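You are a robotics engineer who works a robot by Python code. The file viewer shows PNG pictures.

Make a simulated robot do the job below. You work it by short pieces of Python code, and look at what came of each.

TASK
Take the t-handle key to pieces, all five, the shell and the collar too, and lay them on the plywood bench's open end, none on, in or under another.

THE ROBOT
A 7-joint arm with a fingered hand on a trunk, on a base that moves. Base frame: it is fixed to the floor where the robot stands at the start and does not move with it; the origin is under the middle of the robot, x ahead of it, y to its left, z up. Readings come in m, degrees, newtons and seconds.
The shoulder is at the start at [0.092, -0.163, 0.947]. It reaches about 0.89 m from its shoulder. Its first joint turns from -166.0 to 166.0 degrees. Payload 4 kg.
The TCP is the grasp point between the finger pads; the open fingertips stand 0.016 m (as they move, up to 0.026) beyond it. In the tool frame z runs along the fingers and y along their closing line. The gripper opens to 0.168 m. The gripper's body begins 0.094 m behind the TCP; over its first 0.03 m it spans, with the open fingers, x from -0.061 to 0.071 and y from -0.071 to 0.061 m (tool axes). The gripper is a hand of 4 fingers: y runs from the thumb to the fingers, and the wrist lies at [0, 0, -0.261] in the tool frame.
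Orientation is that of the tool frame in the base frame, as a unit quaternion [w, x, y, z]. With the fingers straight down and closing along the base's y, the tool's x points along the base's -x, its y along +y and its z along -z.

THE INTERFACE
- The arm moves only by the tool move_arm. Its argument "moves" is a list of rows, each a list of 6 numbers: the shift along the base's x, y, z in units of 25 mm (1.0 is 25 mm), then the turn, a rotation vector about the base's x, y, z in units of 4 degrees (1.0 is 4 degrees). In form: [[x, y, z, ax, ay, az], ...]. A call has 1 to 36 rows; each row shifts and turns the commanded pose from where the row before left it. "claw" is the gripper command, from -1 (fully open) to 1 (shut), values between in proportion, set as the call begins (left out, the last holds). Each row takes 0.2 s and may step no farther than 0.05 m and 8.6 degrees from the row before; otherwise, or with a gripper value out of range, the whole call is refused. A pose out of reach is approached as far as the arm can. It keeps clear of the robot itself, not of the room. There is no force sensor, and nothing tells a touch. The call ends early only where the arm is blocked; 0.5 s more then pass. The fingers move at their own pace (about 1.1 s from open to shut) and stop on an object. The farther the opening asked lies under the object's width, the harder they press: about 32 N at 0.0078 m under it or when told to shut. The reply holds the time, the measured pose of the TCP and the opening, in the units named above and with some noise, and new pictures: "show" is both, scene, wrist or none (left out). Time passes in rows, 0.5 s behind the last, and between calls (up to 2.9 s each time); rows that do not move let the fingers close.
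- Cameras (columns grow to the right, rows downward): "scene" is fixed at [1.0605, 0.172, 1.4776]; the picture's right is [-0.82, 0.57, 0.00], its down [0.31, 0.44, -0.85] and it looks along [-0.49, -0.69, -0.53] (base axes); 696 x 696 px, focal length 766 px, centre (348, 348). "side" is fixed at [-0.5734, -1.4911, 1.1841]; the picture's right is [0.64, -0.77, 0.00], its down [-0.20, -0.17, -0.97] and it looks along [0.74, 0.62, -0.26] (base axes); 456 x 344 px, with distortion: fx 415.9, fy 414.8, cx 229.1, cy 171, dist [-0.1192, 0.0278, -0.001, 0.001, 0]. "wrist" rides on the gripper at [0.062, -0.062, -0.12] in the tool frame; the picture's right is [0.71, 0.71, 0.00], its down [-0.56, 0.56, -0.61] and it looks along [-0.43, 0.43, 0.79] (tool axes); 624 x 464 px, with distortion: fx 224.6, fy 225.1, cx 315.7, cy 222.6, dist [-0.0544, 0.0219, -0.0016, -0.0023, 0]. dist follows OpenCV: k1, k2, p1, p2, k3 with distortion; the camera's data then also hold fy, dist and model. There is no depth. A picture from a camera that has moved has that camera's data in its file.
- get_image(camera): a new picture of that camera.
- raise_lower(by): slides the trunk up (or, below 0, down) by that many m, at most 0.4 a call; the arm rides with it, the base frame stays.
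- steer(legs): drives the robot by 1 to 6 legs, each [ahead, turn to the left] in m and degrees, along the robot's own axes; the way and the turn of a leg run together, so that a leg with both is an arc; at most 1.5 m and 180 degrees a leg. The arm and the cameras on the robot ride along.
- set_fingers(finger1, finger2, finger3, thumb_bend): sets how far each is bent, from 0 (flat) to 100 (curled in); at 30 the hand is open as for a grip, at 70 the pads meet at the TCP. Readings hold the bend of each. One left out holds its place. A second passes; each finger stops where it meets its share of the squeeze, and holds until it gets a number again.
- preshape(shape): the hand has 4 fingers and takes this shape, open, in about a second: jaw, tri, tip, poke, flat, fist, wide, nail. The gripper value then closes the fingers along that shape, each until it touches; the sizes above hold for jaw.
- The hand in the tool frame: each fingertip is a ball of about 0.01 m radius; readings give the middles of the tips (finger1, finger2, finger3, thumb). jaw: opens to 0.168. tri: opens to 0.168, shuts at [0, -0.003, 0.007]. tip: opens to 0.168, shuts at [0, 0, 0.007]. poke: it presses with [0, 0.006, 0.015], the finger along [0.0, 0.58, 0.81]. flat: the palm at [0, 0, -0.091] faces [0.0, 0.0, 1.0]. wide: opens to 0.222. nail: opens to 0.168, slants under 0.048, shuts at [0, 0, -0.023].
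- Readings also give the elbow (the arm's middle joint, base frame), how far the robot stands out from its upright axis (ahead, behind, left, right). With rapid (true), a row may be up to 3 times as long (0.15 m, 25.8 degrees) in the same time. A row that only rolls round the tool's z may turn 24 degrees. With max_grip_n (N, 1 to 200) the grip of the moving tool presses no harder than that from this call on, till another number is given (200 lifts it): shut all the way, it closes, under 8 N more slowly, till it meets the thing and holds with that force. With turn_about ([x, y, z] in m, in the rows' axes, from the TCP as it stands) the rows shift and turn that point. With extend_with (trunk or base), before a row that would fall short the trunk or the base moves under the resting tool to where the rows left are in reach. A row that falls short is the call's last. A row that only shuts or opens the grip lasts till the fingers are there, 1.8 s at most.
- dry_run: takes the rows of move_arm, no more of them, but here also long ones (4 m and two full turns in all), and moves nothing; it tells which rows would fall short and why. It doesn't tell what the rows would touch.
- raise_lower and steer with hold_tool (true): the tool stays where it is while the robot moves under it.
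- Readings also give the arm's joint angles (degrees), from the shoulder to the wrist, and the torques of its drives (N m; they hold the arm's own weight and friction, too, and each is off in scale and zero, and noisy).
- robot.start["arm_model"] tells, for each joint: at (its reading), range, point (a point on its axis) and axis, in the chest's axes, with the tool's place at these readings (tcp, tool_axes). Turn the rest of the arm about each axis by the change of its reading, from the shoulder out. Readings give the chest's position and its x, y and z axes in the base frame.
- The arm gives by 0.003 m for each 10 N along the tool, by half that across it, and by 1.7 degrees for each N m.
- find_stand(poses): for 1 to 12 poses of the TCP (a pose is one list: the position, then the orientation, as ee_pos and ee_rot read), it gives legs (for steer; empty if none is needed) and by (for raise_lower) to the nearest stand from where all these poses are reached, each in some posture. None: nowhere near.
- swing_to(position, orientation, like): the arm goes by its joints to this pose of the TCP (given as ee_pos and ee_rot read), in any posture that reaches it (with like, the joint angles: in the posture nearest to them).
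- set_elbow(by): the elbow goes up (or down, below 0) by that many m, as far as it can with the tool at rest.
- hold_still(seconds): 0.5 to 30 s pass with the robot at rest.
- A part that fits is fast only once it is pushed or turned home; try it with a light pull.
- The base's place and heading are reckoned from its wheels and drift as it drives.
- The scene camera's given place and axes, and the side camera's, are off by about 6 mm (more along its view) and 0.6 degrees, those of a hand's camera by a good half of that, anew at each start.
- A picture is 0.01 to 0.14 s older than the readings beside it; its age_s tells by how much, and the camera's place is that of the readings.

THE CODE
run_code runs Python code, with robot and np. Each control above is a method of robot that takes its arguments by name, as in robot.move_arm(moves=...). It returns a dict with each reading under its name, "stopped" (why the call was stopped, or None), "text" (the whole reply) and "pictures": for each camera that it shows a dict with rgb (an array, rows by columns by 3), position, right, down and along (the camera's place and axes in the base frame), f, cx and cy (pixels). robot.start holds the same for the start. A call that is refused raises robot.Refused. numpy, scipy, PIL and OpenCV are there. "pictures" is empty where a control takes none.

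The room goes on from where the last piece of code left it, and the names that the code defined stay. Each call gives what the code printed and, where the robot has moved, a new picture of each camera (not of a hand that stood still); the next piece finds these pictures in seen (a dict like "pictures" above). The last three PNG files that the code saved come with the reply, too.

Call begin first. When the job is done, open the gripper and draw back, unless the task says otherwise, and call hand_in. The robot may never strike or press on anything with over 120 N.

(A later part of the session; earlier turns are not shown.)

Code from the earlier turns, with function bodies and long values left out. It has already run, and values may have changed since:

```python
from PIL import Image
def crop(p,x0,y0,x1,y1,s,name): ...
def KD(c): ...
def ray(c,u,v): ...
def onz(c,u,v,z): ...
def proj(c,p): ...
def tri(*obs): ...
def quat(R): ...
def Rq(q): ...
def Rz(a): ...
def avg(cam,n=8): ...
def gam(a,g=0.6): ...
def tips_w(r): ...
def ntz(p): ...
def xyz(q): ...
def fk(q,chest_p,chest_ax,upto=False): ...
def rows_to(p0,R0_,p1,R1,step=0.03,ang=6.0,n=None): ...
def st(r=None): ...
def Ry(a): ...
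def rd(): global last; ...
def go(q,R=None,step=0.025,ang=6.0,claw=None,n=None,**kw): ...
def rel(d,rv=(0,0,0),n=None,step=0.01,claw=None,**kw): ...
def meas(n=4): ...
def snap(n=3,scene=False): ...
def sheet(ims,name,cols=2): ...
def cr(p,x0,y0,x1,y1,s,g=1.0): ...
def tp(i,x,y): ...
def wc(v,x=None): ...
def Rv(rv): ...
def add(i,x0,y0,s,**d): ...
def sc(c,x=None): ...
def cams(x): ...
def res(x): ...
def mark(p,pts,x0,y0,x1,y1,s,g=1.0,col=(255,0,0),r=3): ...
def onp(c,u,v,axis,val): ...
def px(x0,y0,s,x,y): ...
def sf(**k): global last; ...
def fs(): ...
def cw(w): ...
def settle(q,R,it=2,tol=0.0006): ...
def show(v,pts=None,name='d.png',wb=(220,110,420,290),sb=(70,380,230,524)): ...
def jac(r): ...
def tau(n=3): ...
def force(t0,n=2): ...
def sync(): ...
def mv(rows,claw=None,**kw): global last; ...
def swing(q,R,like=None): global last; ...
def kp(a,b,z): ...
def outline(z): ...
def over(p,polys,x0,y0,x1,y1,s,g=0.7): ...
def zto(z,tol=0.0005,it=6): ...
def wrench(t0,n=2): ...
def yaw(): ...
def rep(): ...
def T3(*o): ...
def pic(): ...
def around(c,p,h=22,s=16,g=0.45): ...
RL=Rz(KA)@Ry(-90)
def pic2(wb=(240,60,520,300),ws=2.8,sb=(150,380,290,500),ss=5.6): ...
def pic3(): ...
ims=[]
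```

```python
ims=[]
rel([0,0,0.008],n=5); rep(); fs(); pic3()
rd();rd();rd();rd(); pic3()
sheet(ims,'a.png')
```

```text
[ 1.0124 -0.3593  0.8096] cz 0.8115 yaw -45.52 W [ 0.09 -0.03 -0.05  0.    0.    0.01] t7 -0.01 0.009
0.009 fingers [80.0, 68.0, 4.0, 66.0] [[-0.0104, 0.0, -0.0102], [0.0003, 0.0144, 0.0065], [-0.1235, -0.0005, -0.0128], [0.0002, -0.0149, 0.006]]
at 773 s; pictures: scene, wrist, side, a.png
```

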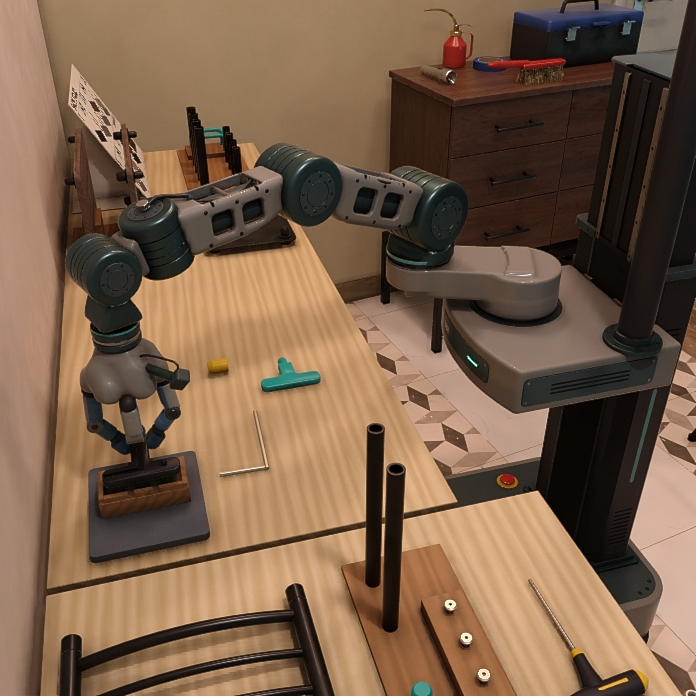

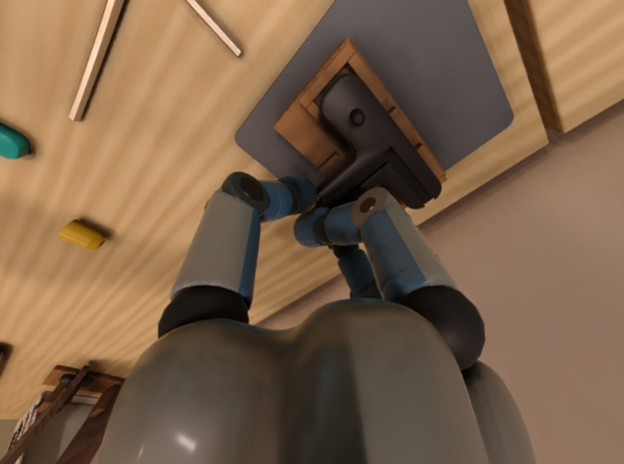

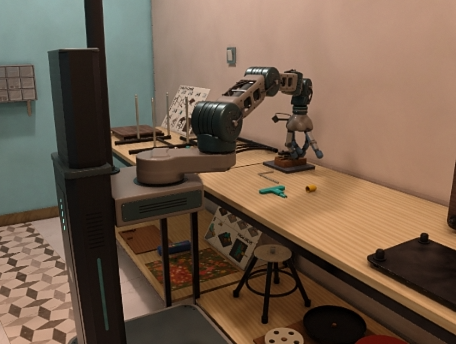

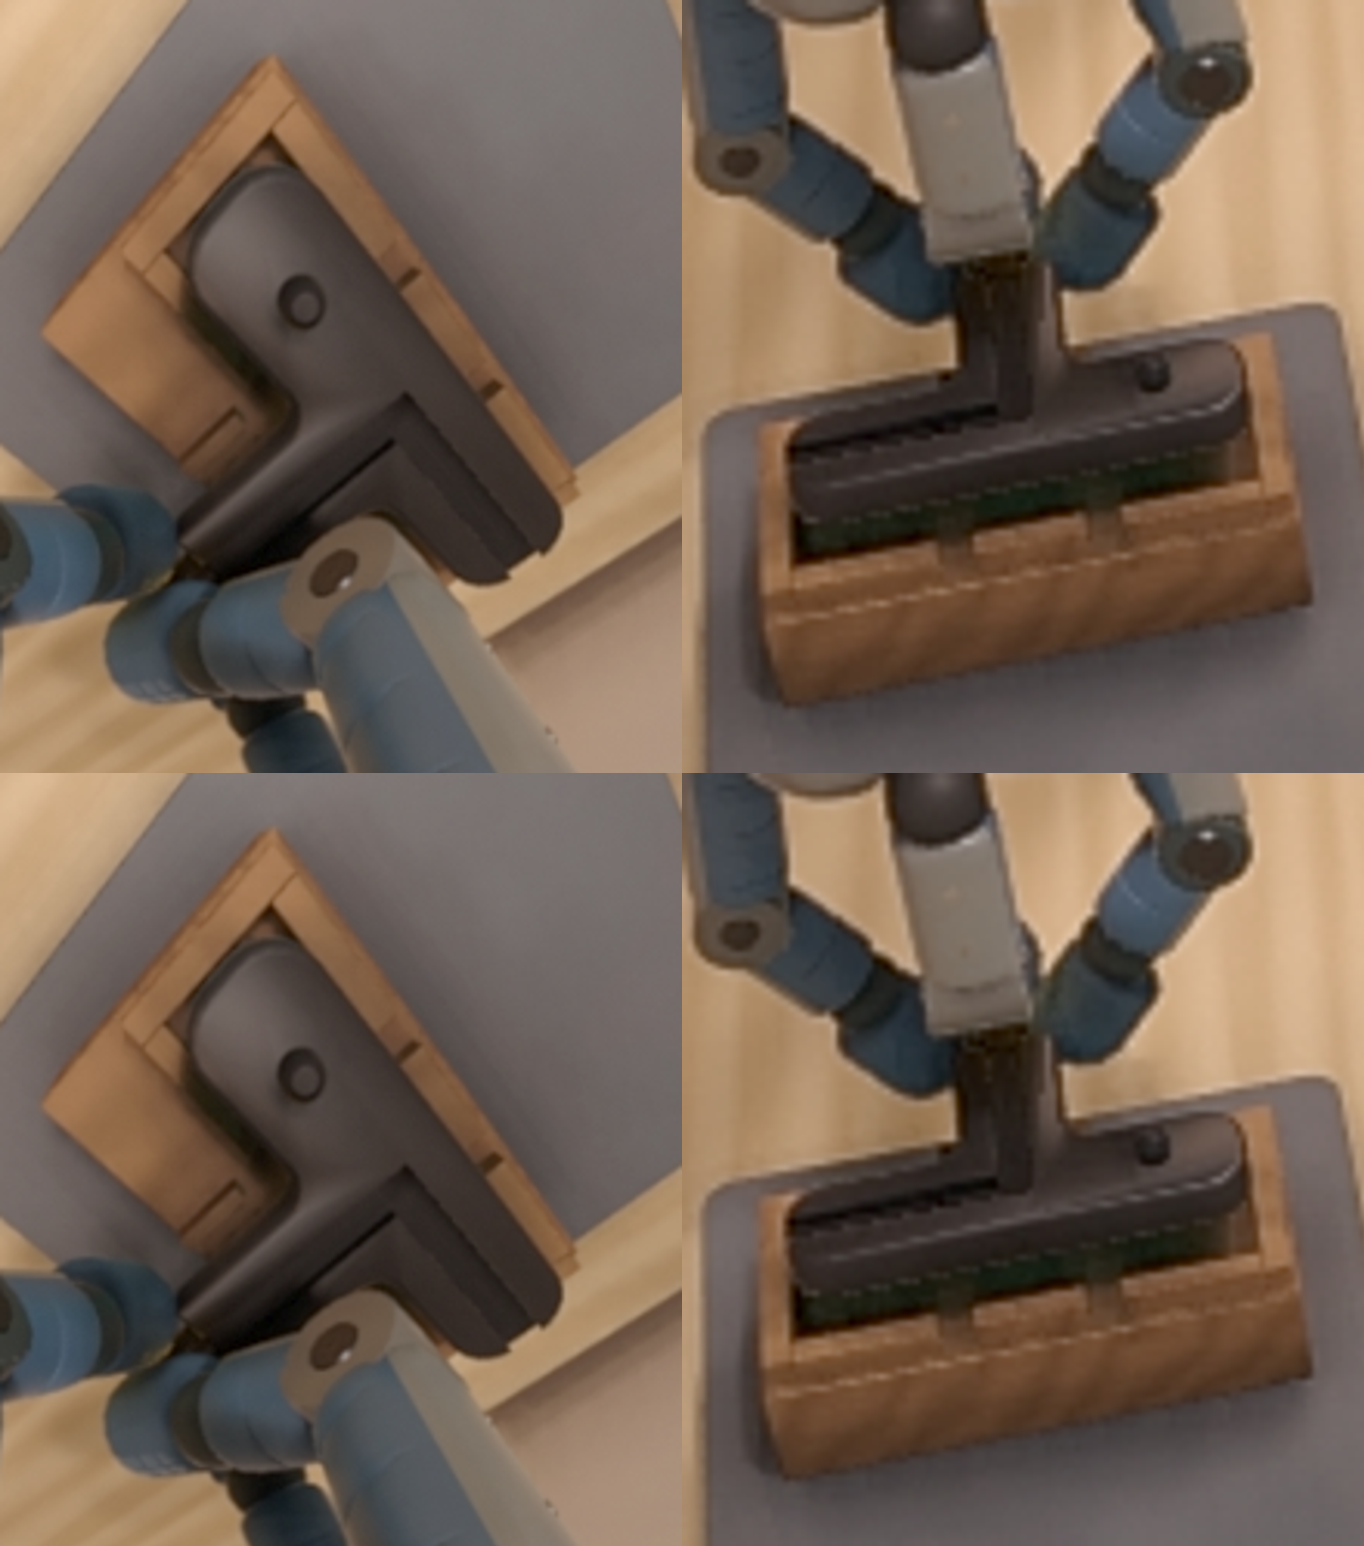

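```python
go([1.0125,-0.359,0.816],RL,step=0.002)
go([0.985,-0.55,0.816],RL,step=0.004)
go([0.985,-0.55,0.775],RL,step=0.003)
t0=tau(); rep(); fs()
v=snap(4,scene=True)
Image.fromarray(cr(v,260,0,624,280,4,0.6)).save('a.png')
Image.fromarray(cr(v['scene'],80,360,240,530,8,0.6)).save('b.png')
```

```text
[ 0.9861 -0.5491  0.7755] cz 0.775 yaw -45.52 W [-0.01 -0.13 -0.01  0.   -0.   -0.02] t7 -0.01 0.009
0.009 fingers [80.0, 68.0, 4.0, 66.0] [[-0.0104, 0.0, -0.0102], [0.0003, 0.0144, 0.0065], [-0.1235, -0.0005, -0.0128], [0.0002, -0.0149, 0.006]]
at 792 s; pictures: scene, wrist, side, a.png, b.png
```

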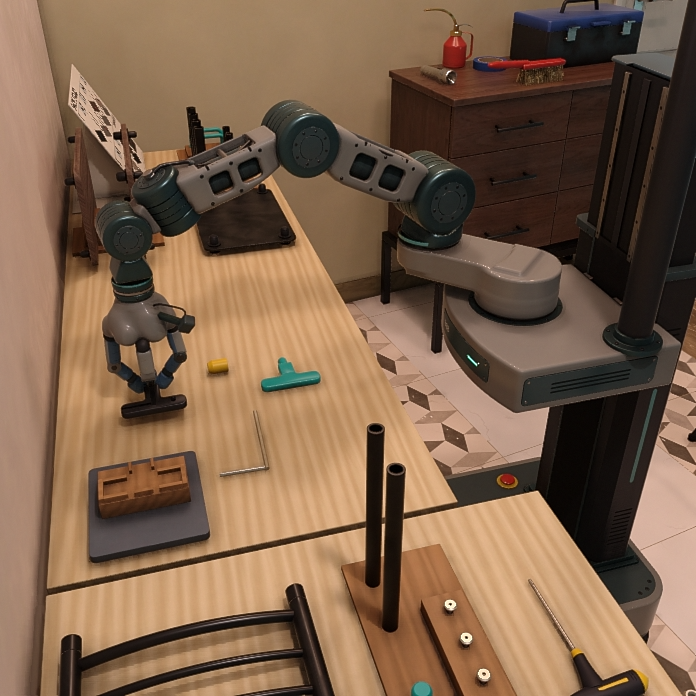

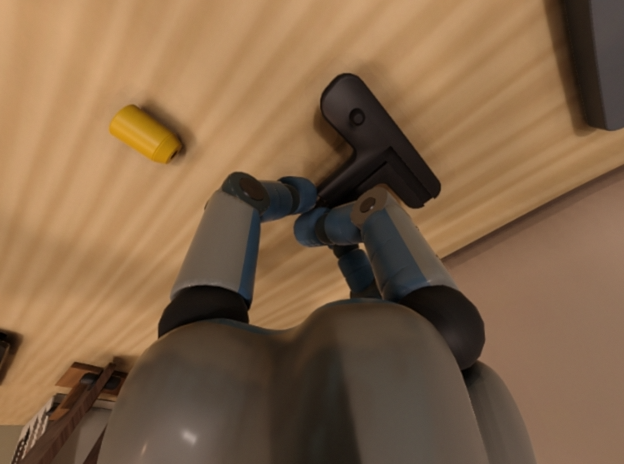

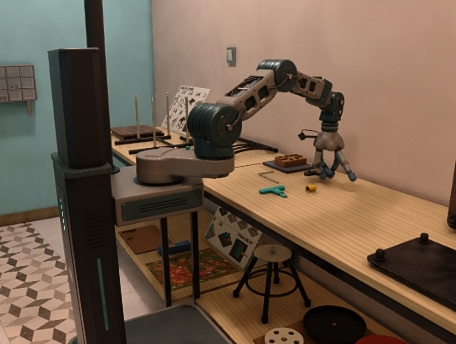

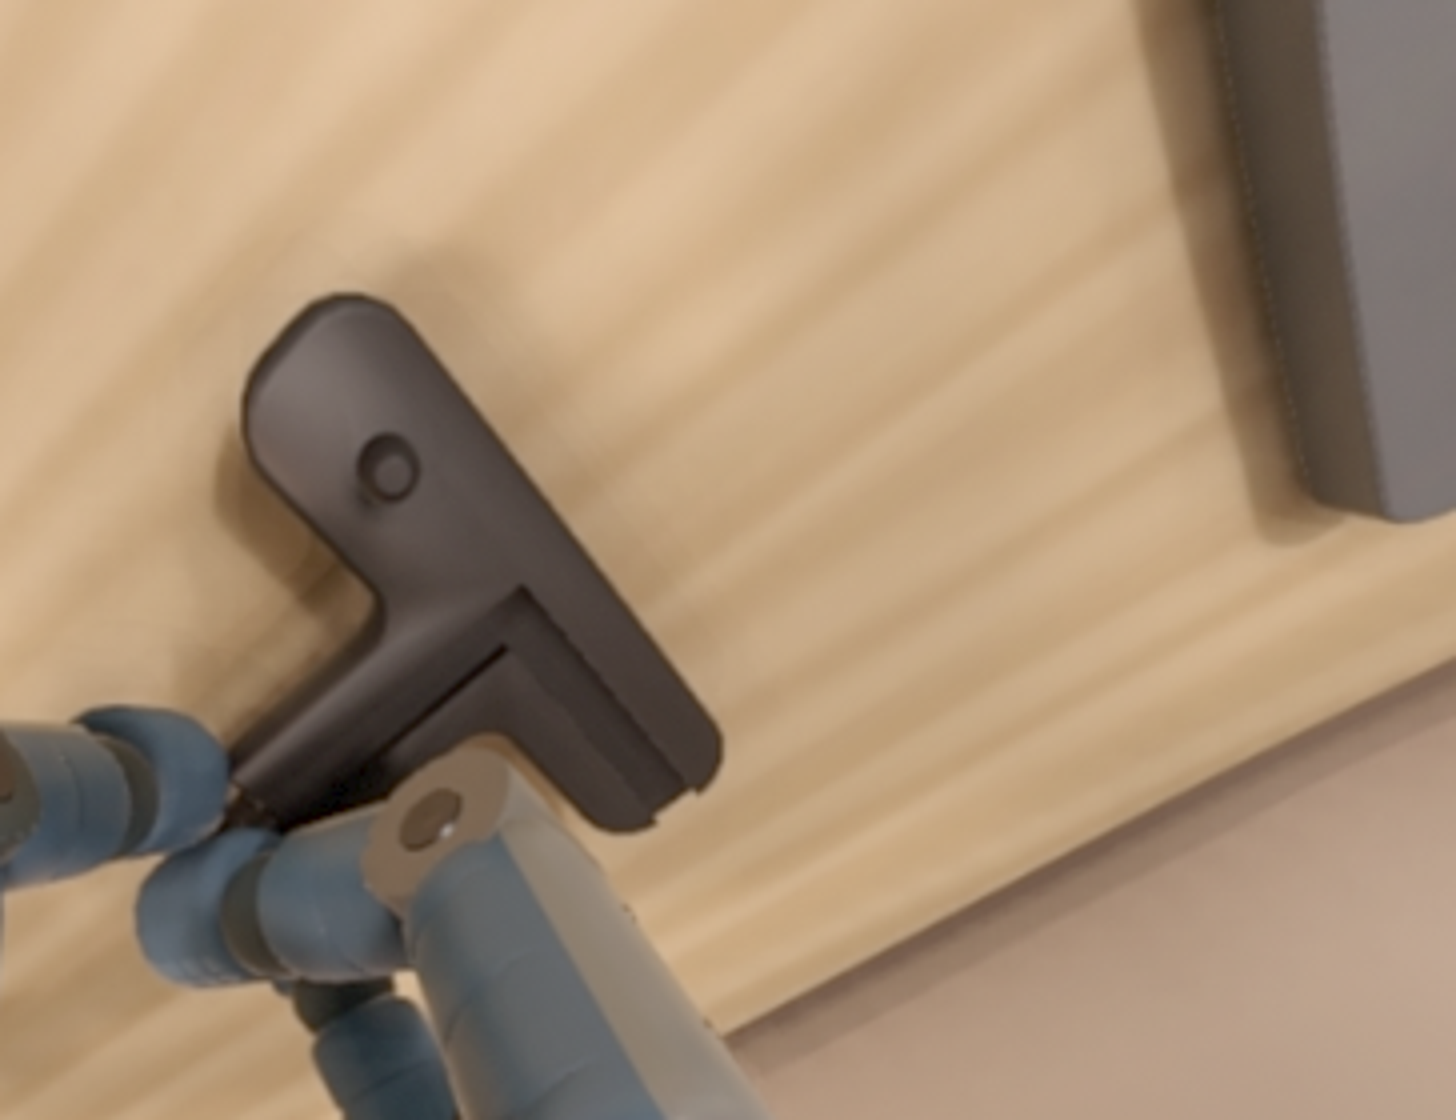

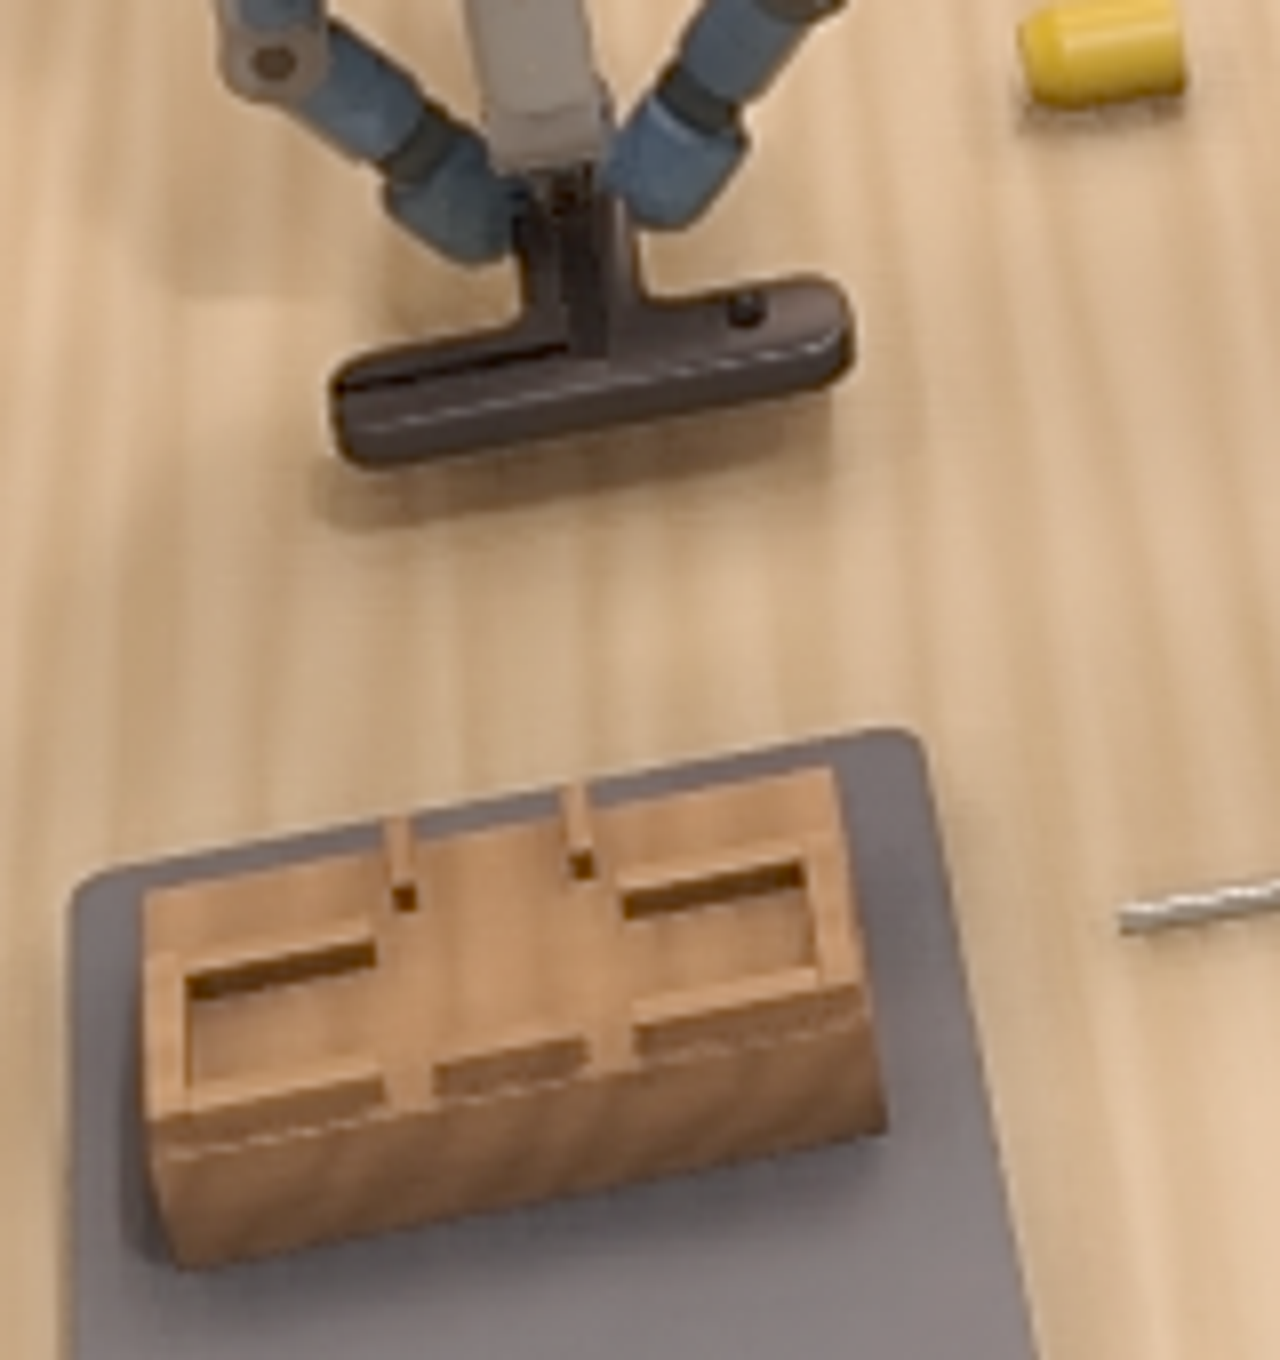

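```python
go([0.985,-0.55,0.763],RL,step=0.003); rep()
for i in range(6):
    rel([0,0,-0.0012],n=1); Wr=rep()
    if Wr[2]<-0.9: break
ims=[]; pic2(wb=(260,20,480,270),ws=3.1,sb=(95,330,215,460),ss=5.95)
sf(finger1=81.5); fs(); sf(finger1=84); fs(); rep(); pic2(wb=(260,20,480,270),ws=3.1,sb=(95,330,215,460),ss=5.95)
sheet(ims,'a.png')
```

```text
[ 0.9866 -0.5495  0.7624] cz 0.763 yaw -45.52 W [-0.07 -0.02  0.22 -0.   -0.01 -0.01] t7 0.0 0.009
[ 0.9861 -0.5497  0.7621] cz 0.7618 yaw -45.52 W [-0.04 -0.1  -0.07  0.01 -0.   -0.02] t7 0.01 0.009
[ 0.985  -0.5492  0.7597] cz 0.7606 yaw -45.52 W [ 0.02 -0.03  0.12  0.01  0.   -0.01] t7 0.03 0.009
[ 0.9867 -0.5502  0.7596] cz 0.7594 yaw -45.52 W [-0.08  0.02  0.02 -0.   -0.01 -0.02] t7 0.0 0.009
[ 0.9858 -0.5505  0.7573] cz 0.7582 yaw -45.52 W [ 0.17 -0.12 -1.19 -0.01 -0.   -0.01] t7 -0.03 0.0097
0.0121 fingers [81.0, 69.0, 4.0, 66.0] [[-0.0102, 0.0001, -0.0119], [0.0001, 0.0119, 0.0055], [-0.1235, -0.0005, -0.0128], [0.0, -0.0172, 0.0068]]
0.017 fingers [84.0, 68.0, 4.0, 68.0] [[-0.0144, -0.0007, -0.0183], [0.0002, 0.0143, 0.0068], [-0.1235, -0.0005, -0.0128], [0.0004, -0.0148, 0.0068]]
[ 0.9864 -0.5498  0.7585] cz 0.7582 yaw -45.52 W [ 0.23  0.02 -0.5  -0.01 -0.   -0.02] t7 0.0 0.0152
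at 804 s; pictures: scene, wrist, side, a.png
```

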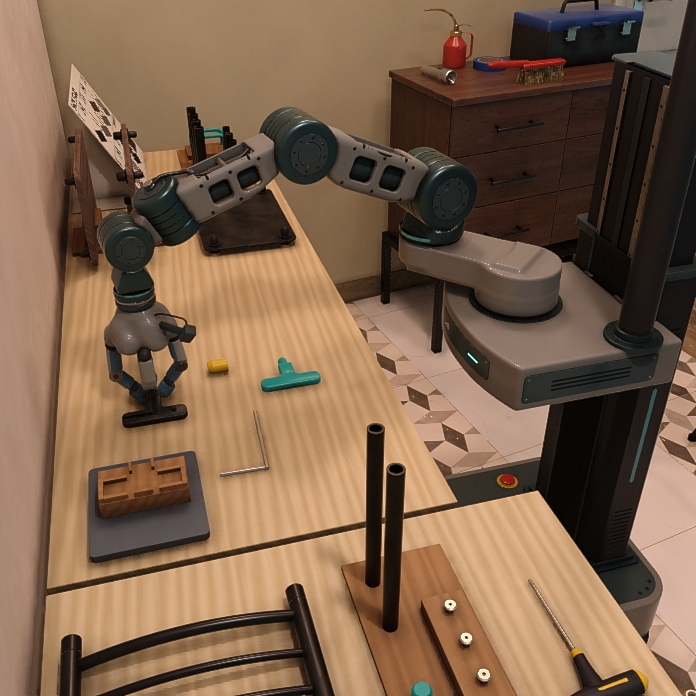

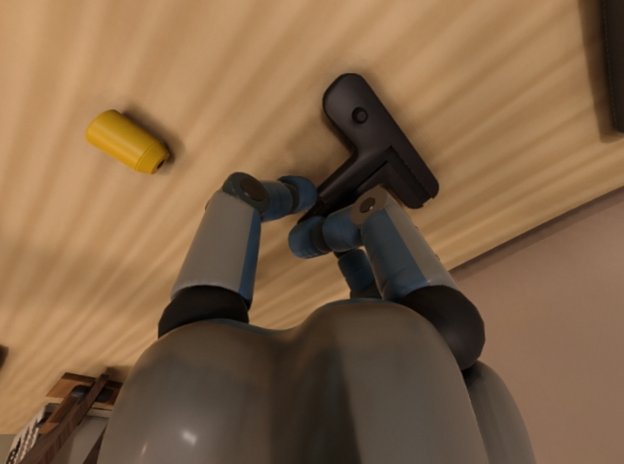

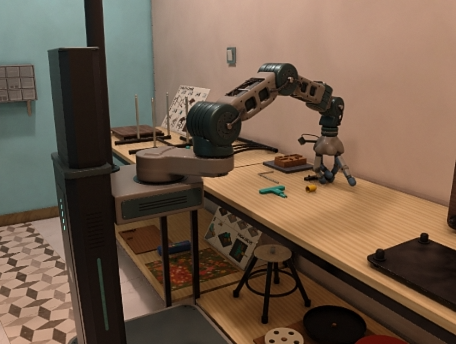

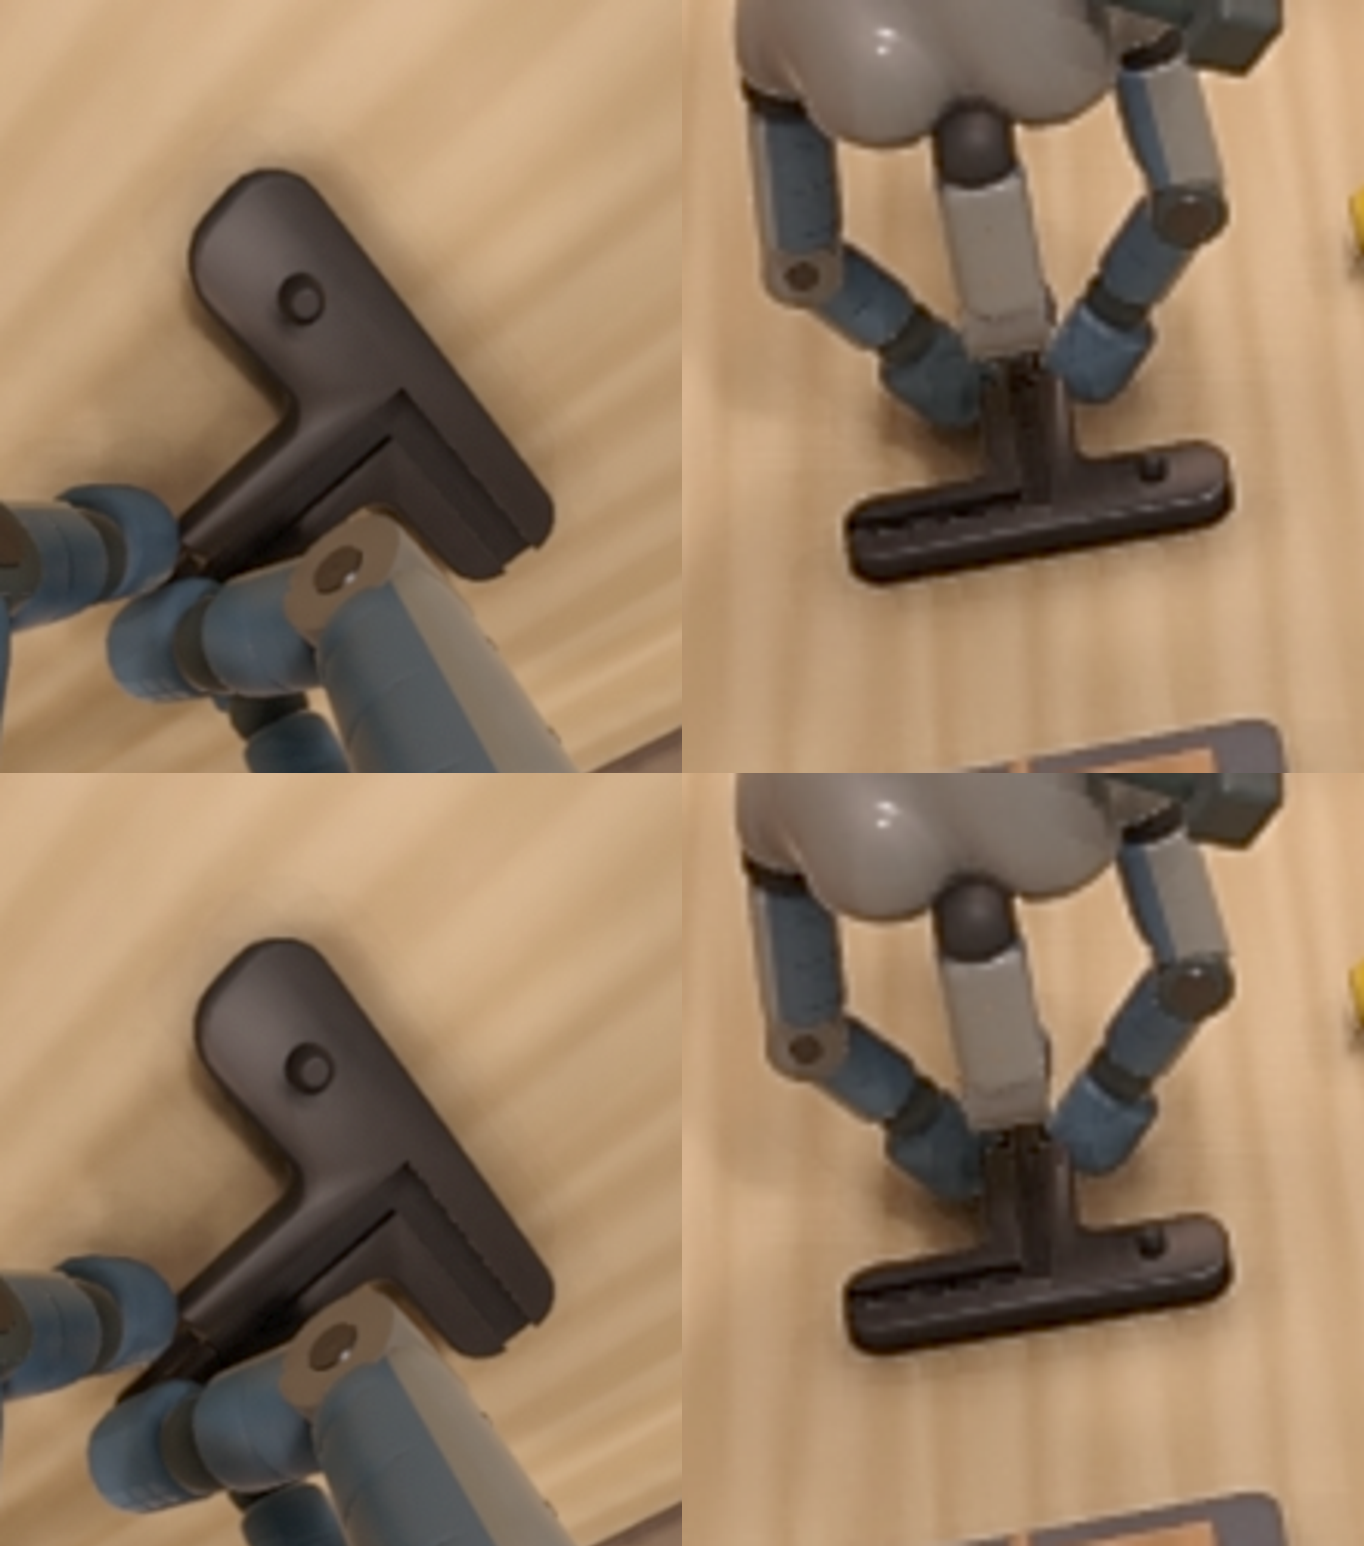

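```python
for b in [67,65.5,62]:
    sf(finger2=b,thumb_bend=b); fs()
rd(); rep()
rel([0,0,0.02],step=0.004)
go([0.93,-0.50,0.90],RL)
v=snap(4,scene=True)
Image.fromarray(cr(v,0,0,624,464,2.4,0.7)).save('a.png')
Image.fromarray(cr(v['scene'],60,320,360,580,5,0.7)).save('b.png')
Image.fromarray(cr(v['side'],170,190,300,290,10,0.6)).save('c.png')
```

```text
0.0174 fingers [84.0, 67.0, 4.0, 67.0] [[-0.0144, -0.0007, -0.0183], [0.0002, 0.016, 0.0065], [-0.1235, -0.0005, -0.0128], [0.0, -0.0162, 0.0067]]
0.0199 fingers [84.0, 66.0, 4.0, 65.0] [[-0.0144, -0.0007, -0.0183], [-0.0001, 0.0169, 0.0067], [-0.1235, -0.0005, -0.0128], [0.0, -0.0201, 0.0071]]
0.0236 fingers [84.0, 62.0, 4.0, 62.0] [[-0.0144, -0.0007, -0.0183], [0.0003, 0.0263, 0.0063], [-0.1235, -0.0005, -0.0128], [-0.0004, -0.0262, 0.0073]]
[ 0.9864 -0.5498  0.7586] cz 0.7582 yaw -45.52 W [-0.06 -0.02 -0.09 -0.01 -0.   -0.02] t7 0.02 0.0236
at 813 s; pictures: scene, wrist, side, a.png, b.png, c.png
```

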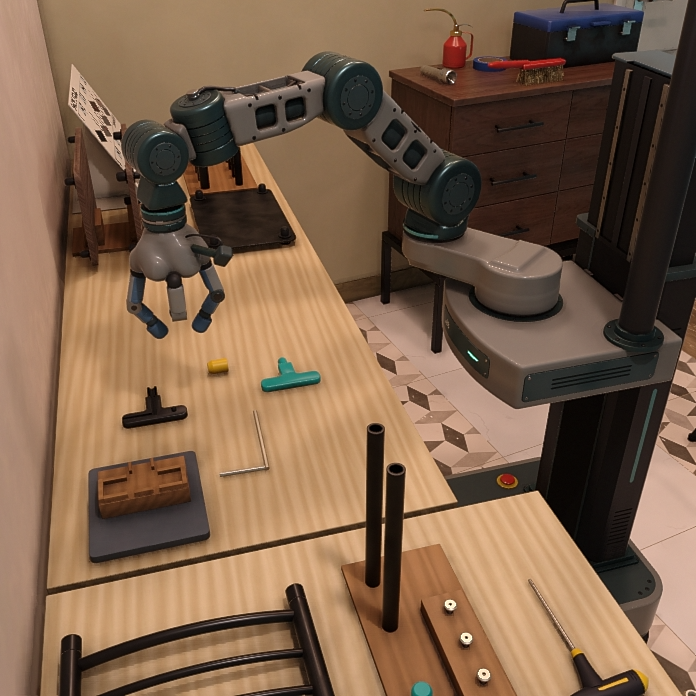

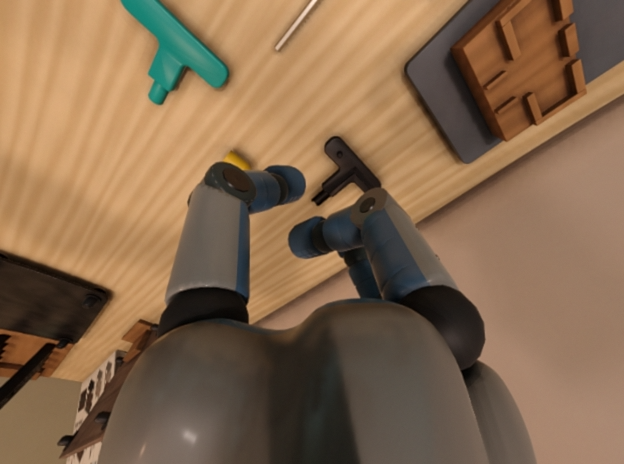

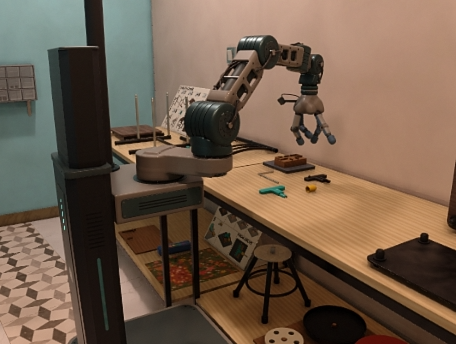

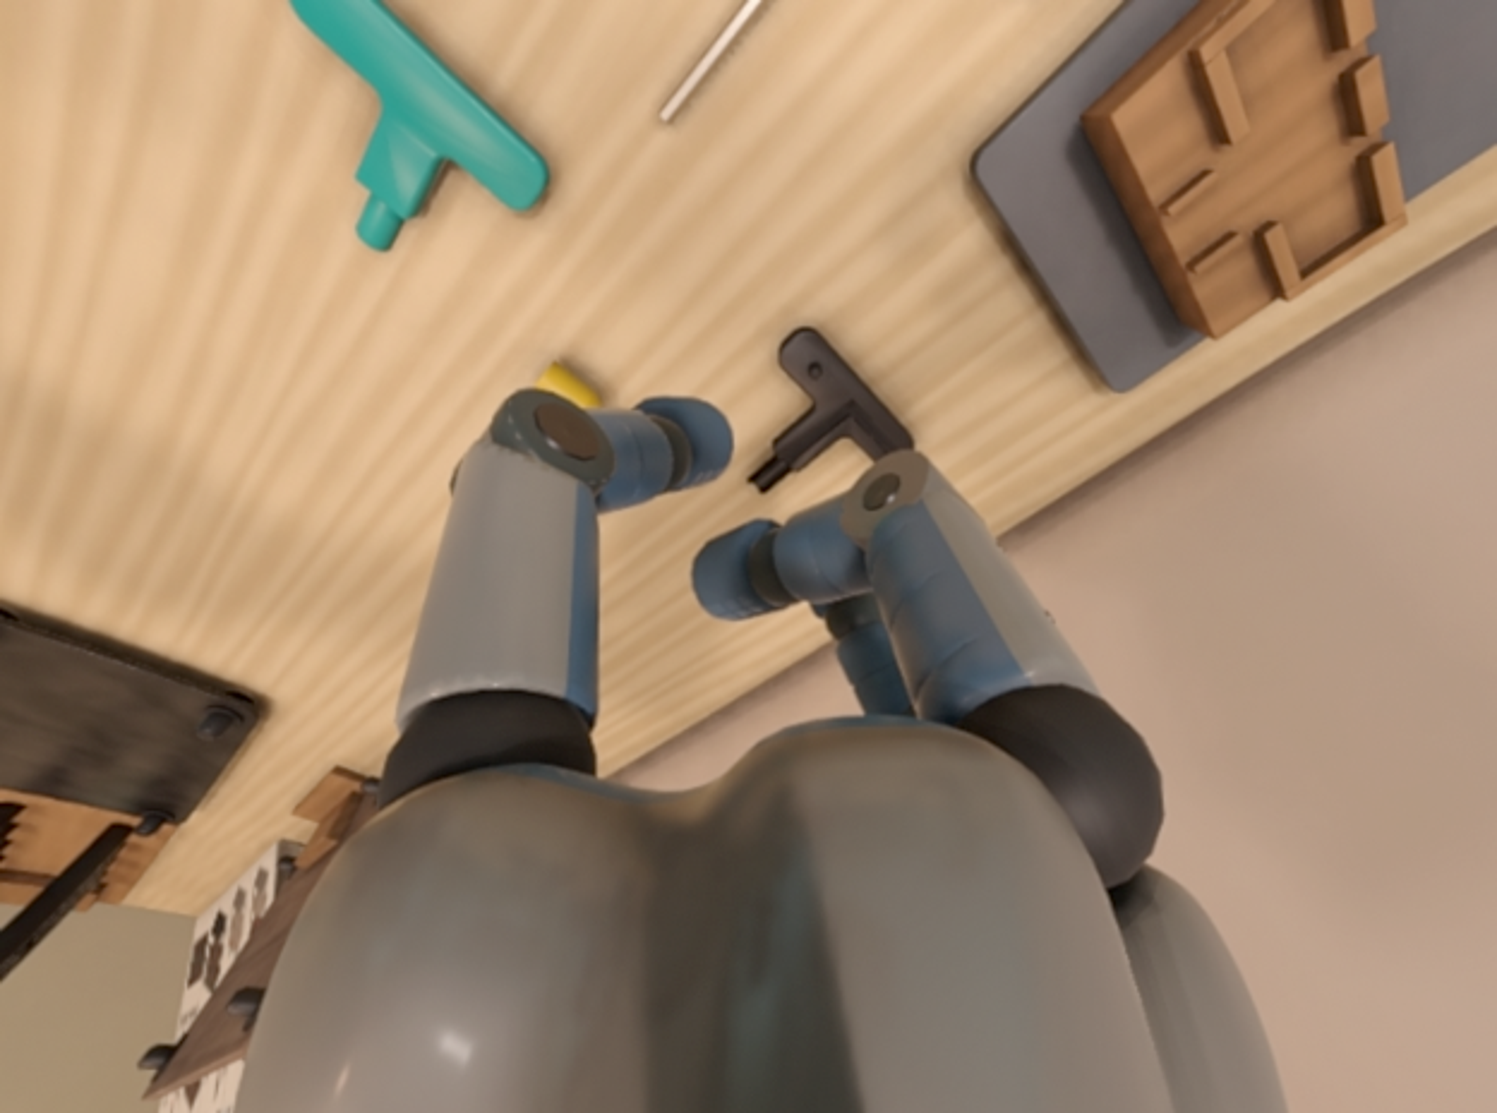

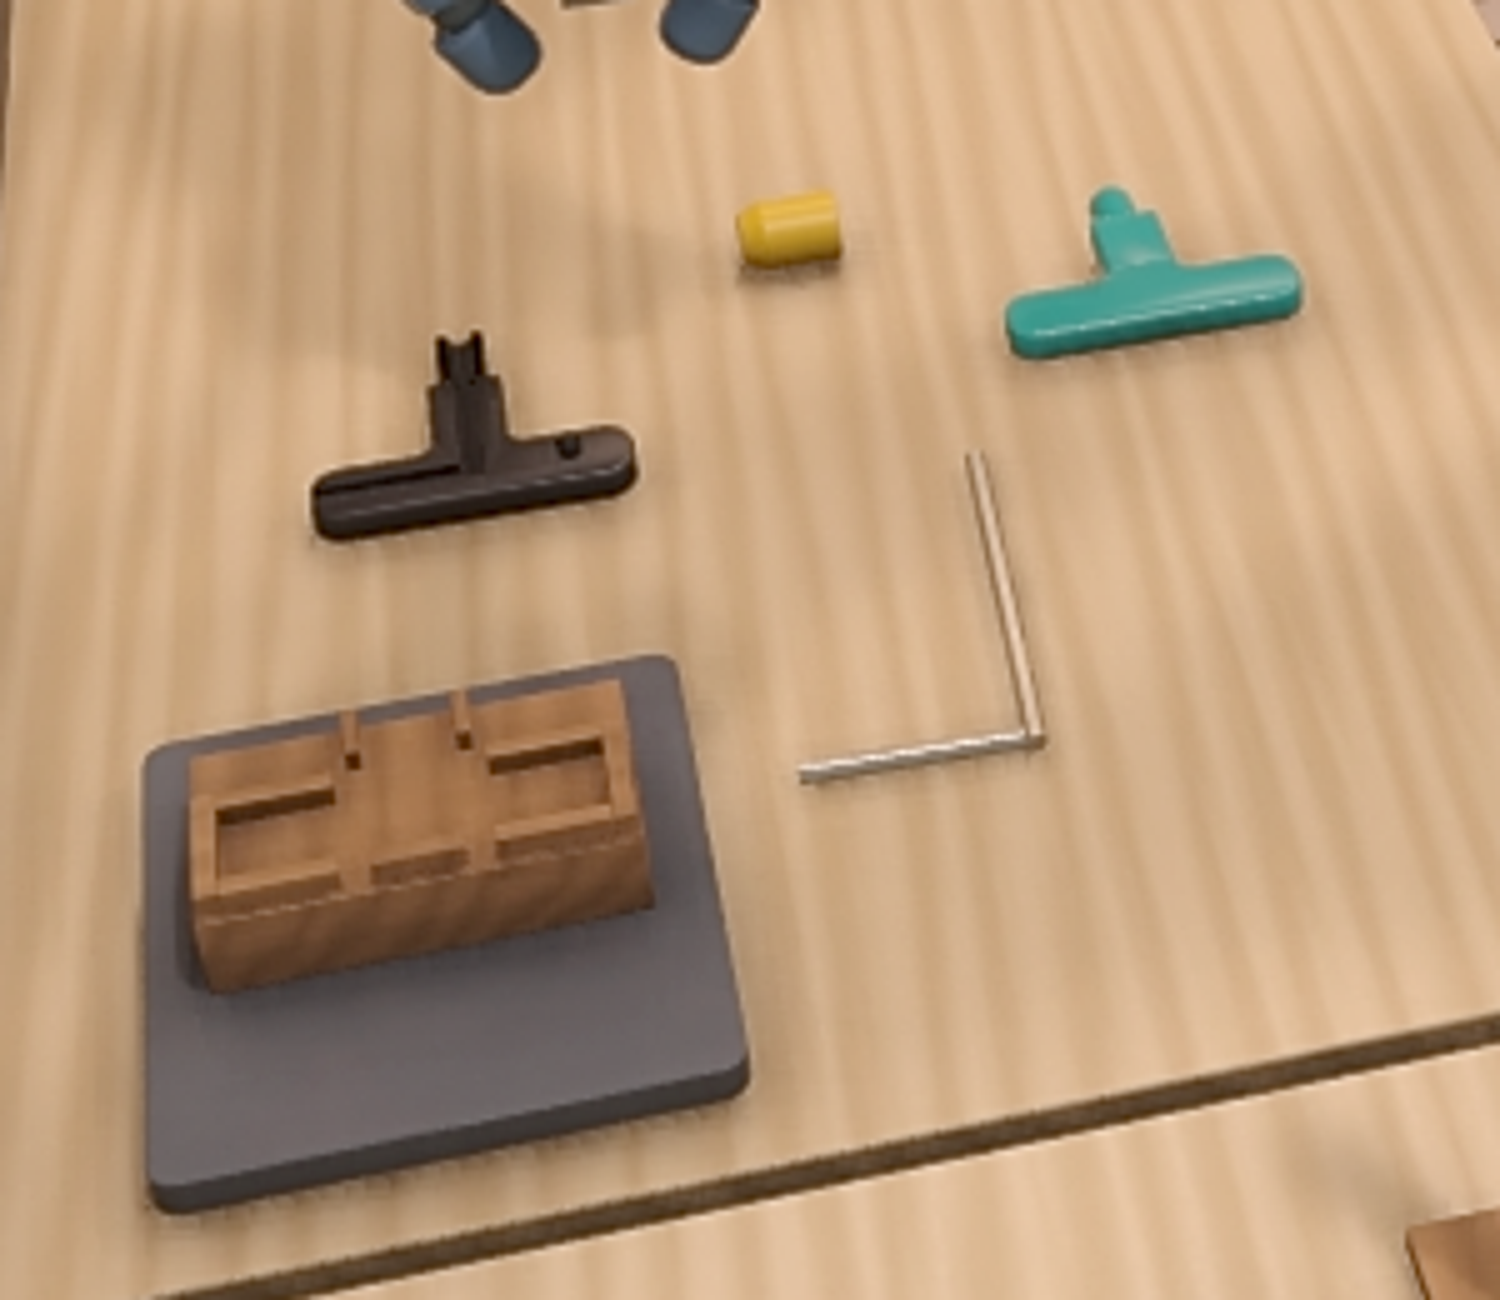

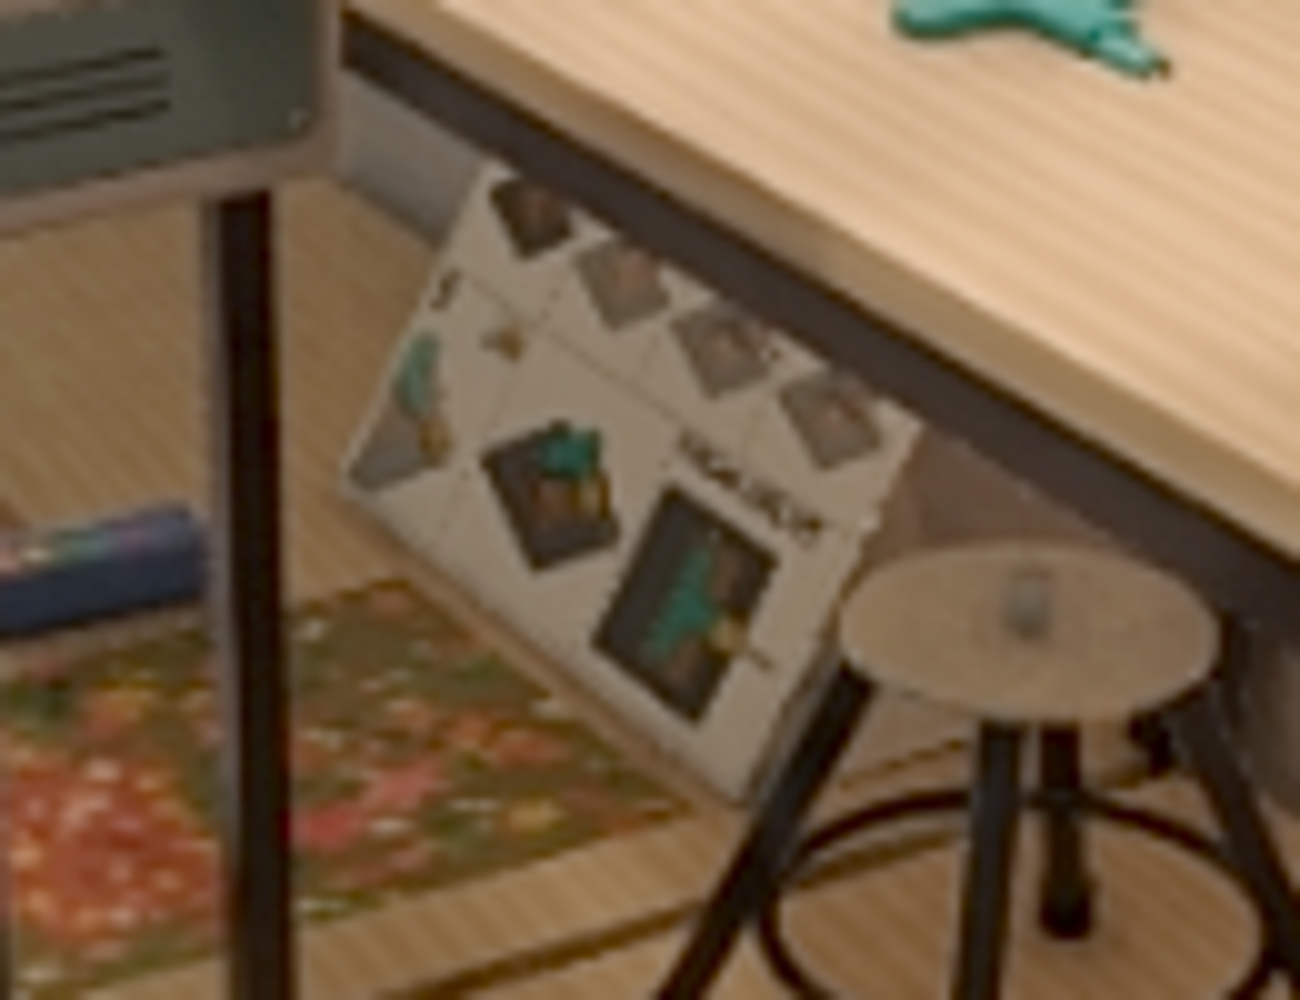

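```python
S=sc(v['scene'])
for nm,(x,y) in dict(darkplate_l=(205,256),darkplate_r=(296,246),rack_l=(73,256),rack_r=(164,246),rackfoot=(95,266),farend_l=(140,152),farend_r=(254,143),front=(456,501),back=(48,590)).items():
    print(nm,onp(S,x,y,2,0.7407))
sd=avg('side',8)
Image.fromarray(cr(sd,90,60,330,240,6.5,0.7)).save('a.png')
Image.fromarray(cr(sd,0,0,456,344,3.4,0.7)).save('b.png')
s0=robot.start['pictures']
print(s0.keys())
sheet([cr(s0['wrist'],0,0,624,464,1.25,0.7),cr(s0['side'],0,0,456,344,1.25*624/456,0.7)[:580,:780]],'c.png')
```

```text
darkplate_l [ 0.8312 -1.051   0.7407]
darkplate_r [ 0.6268 -1.045   0.7407]
rack_l [ 1.1092 -1.1318  0.7407]
rack_r [ 0.9128 -1.1281  0.7407]
rackfoot [ 1.0642 -1.068   0.7407]
farend_l [ 0.9184 -1.8069  0.7407]
farend_r [ 0.5774 -1.7977  0.7407]
front [ 0.6077 -0.1908  0.7407]
back [ 1.1388 -0.1912  0.7407]
dict_keys(['scene', 'wrist', 'side'])
at 813 s; pictures: a.png, b.png, c.png
```

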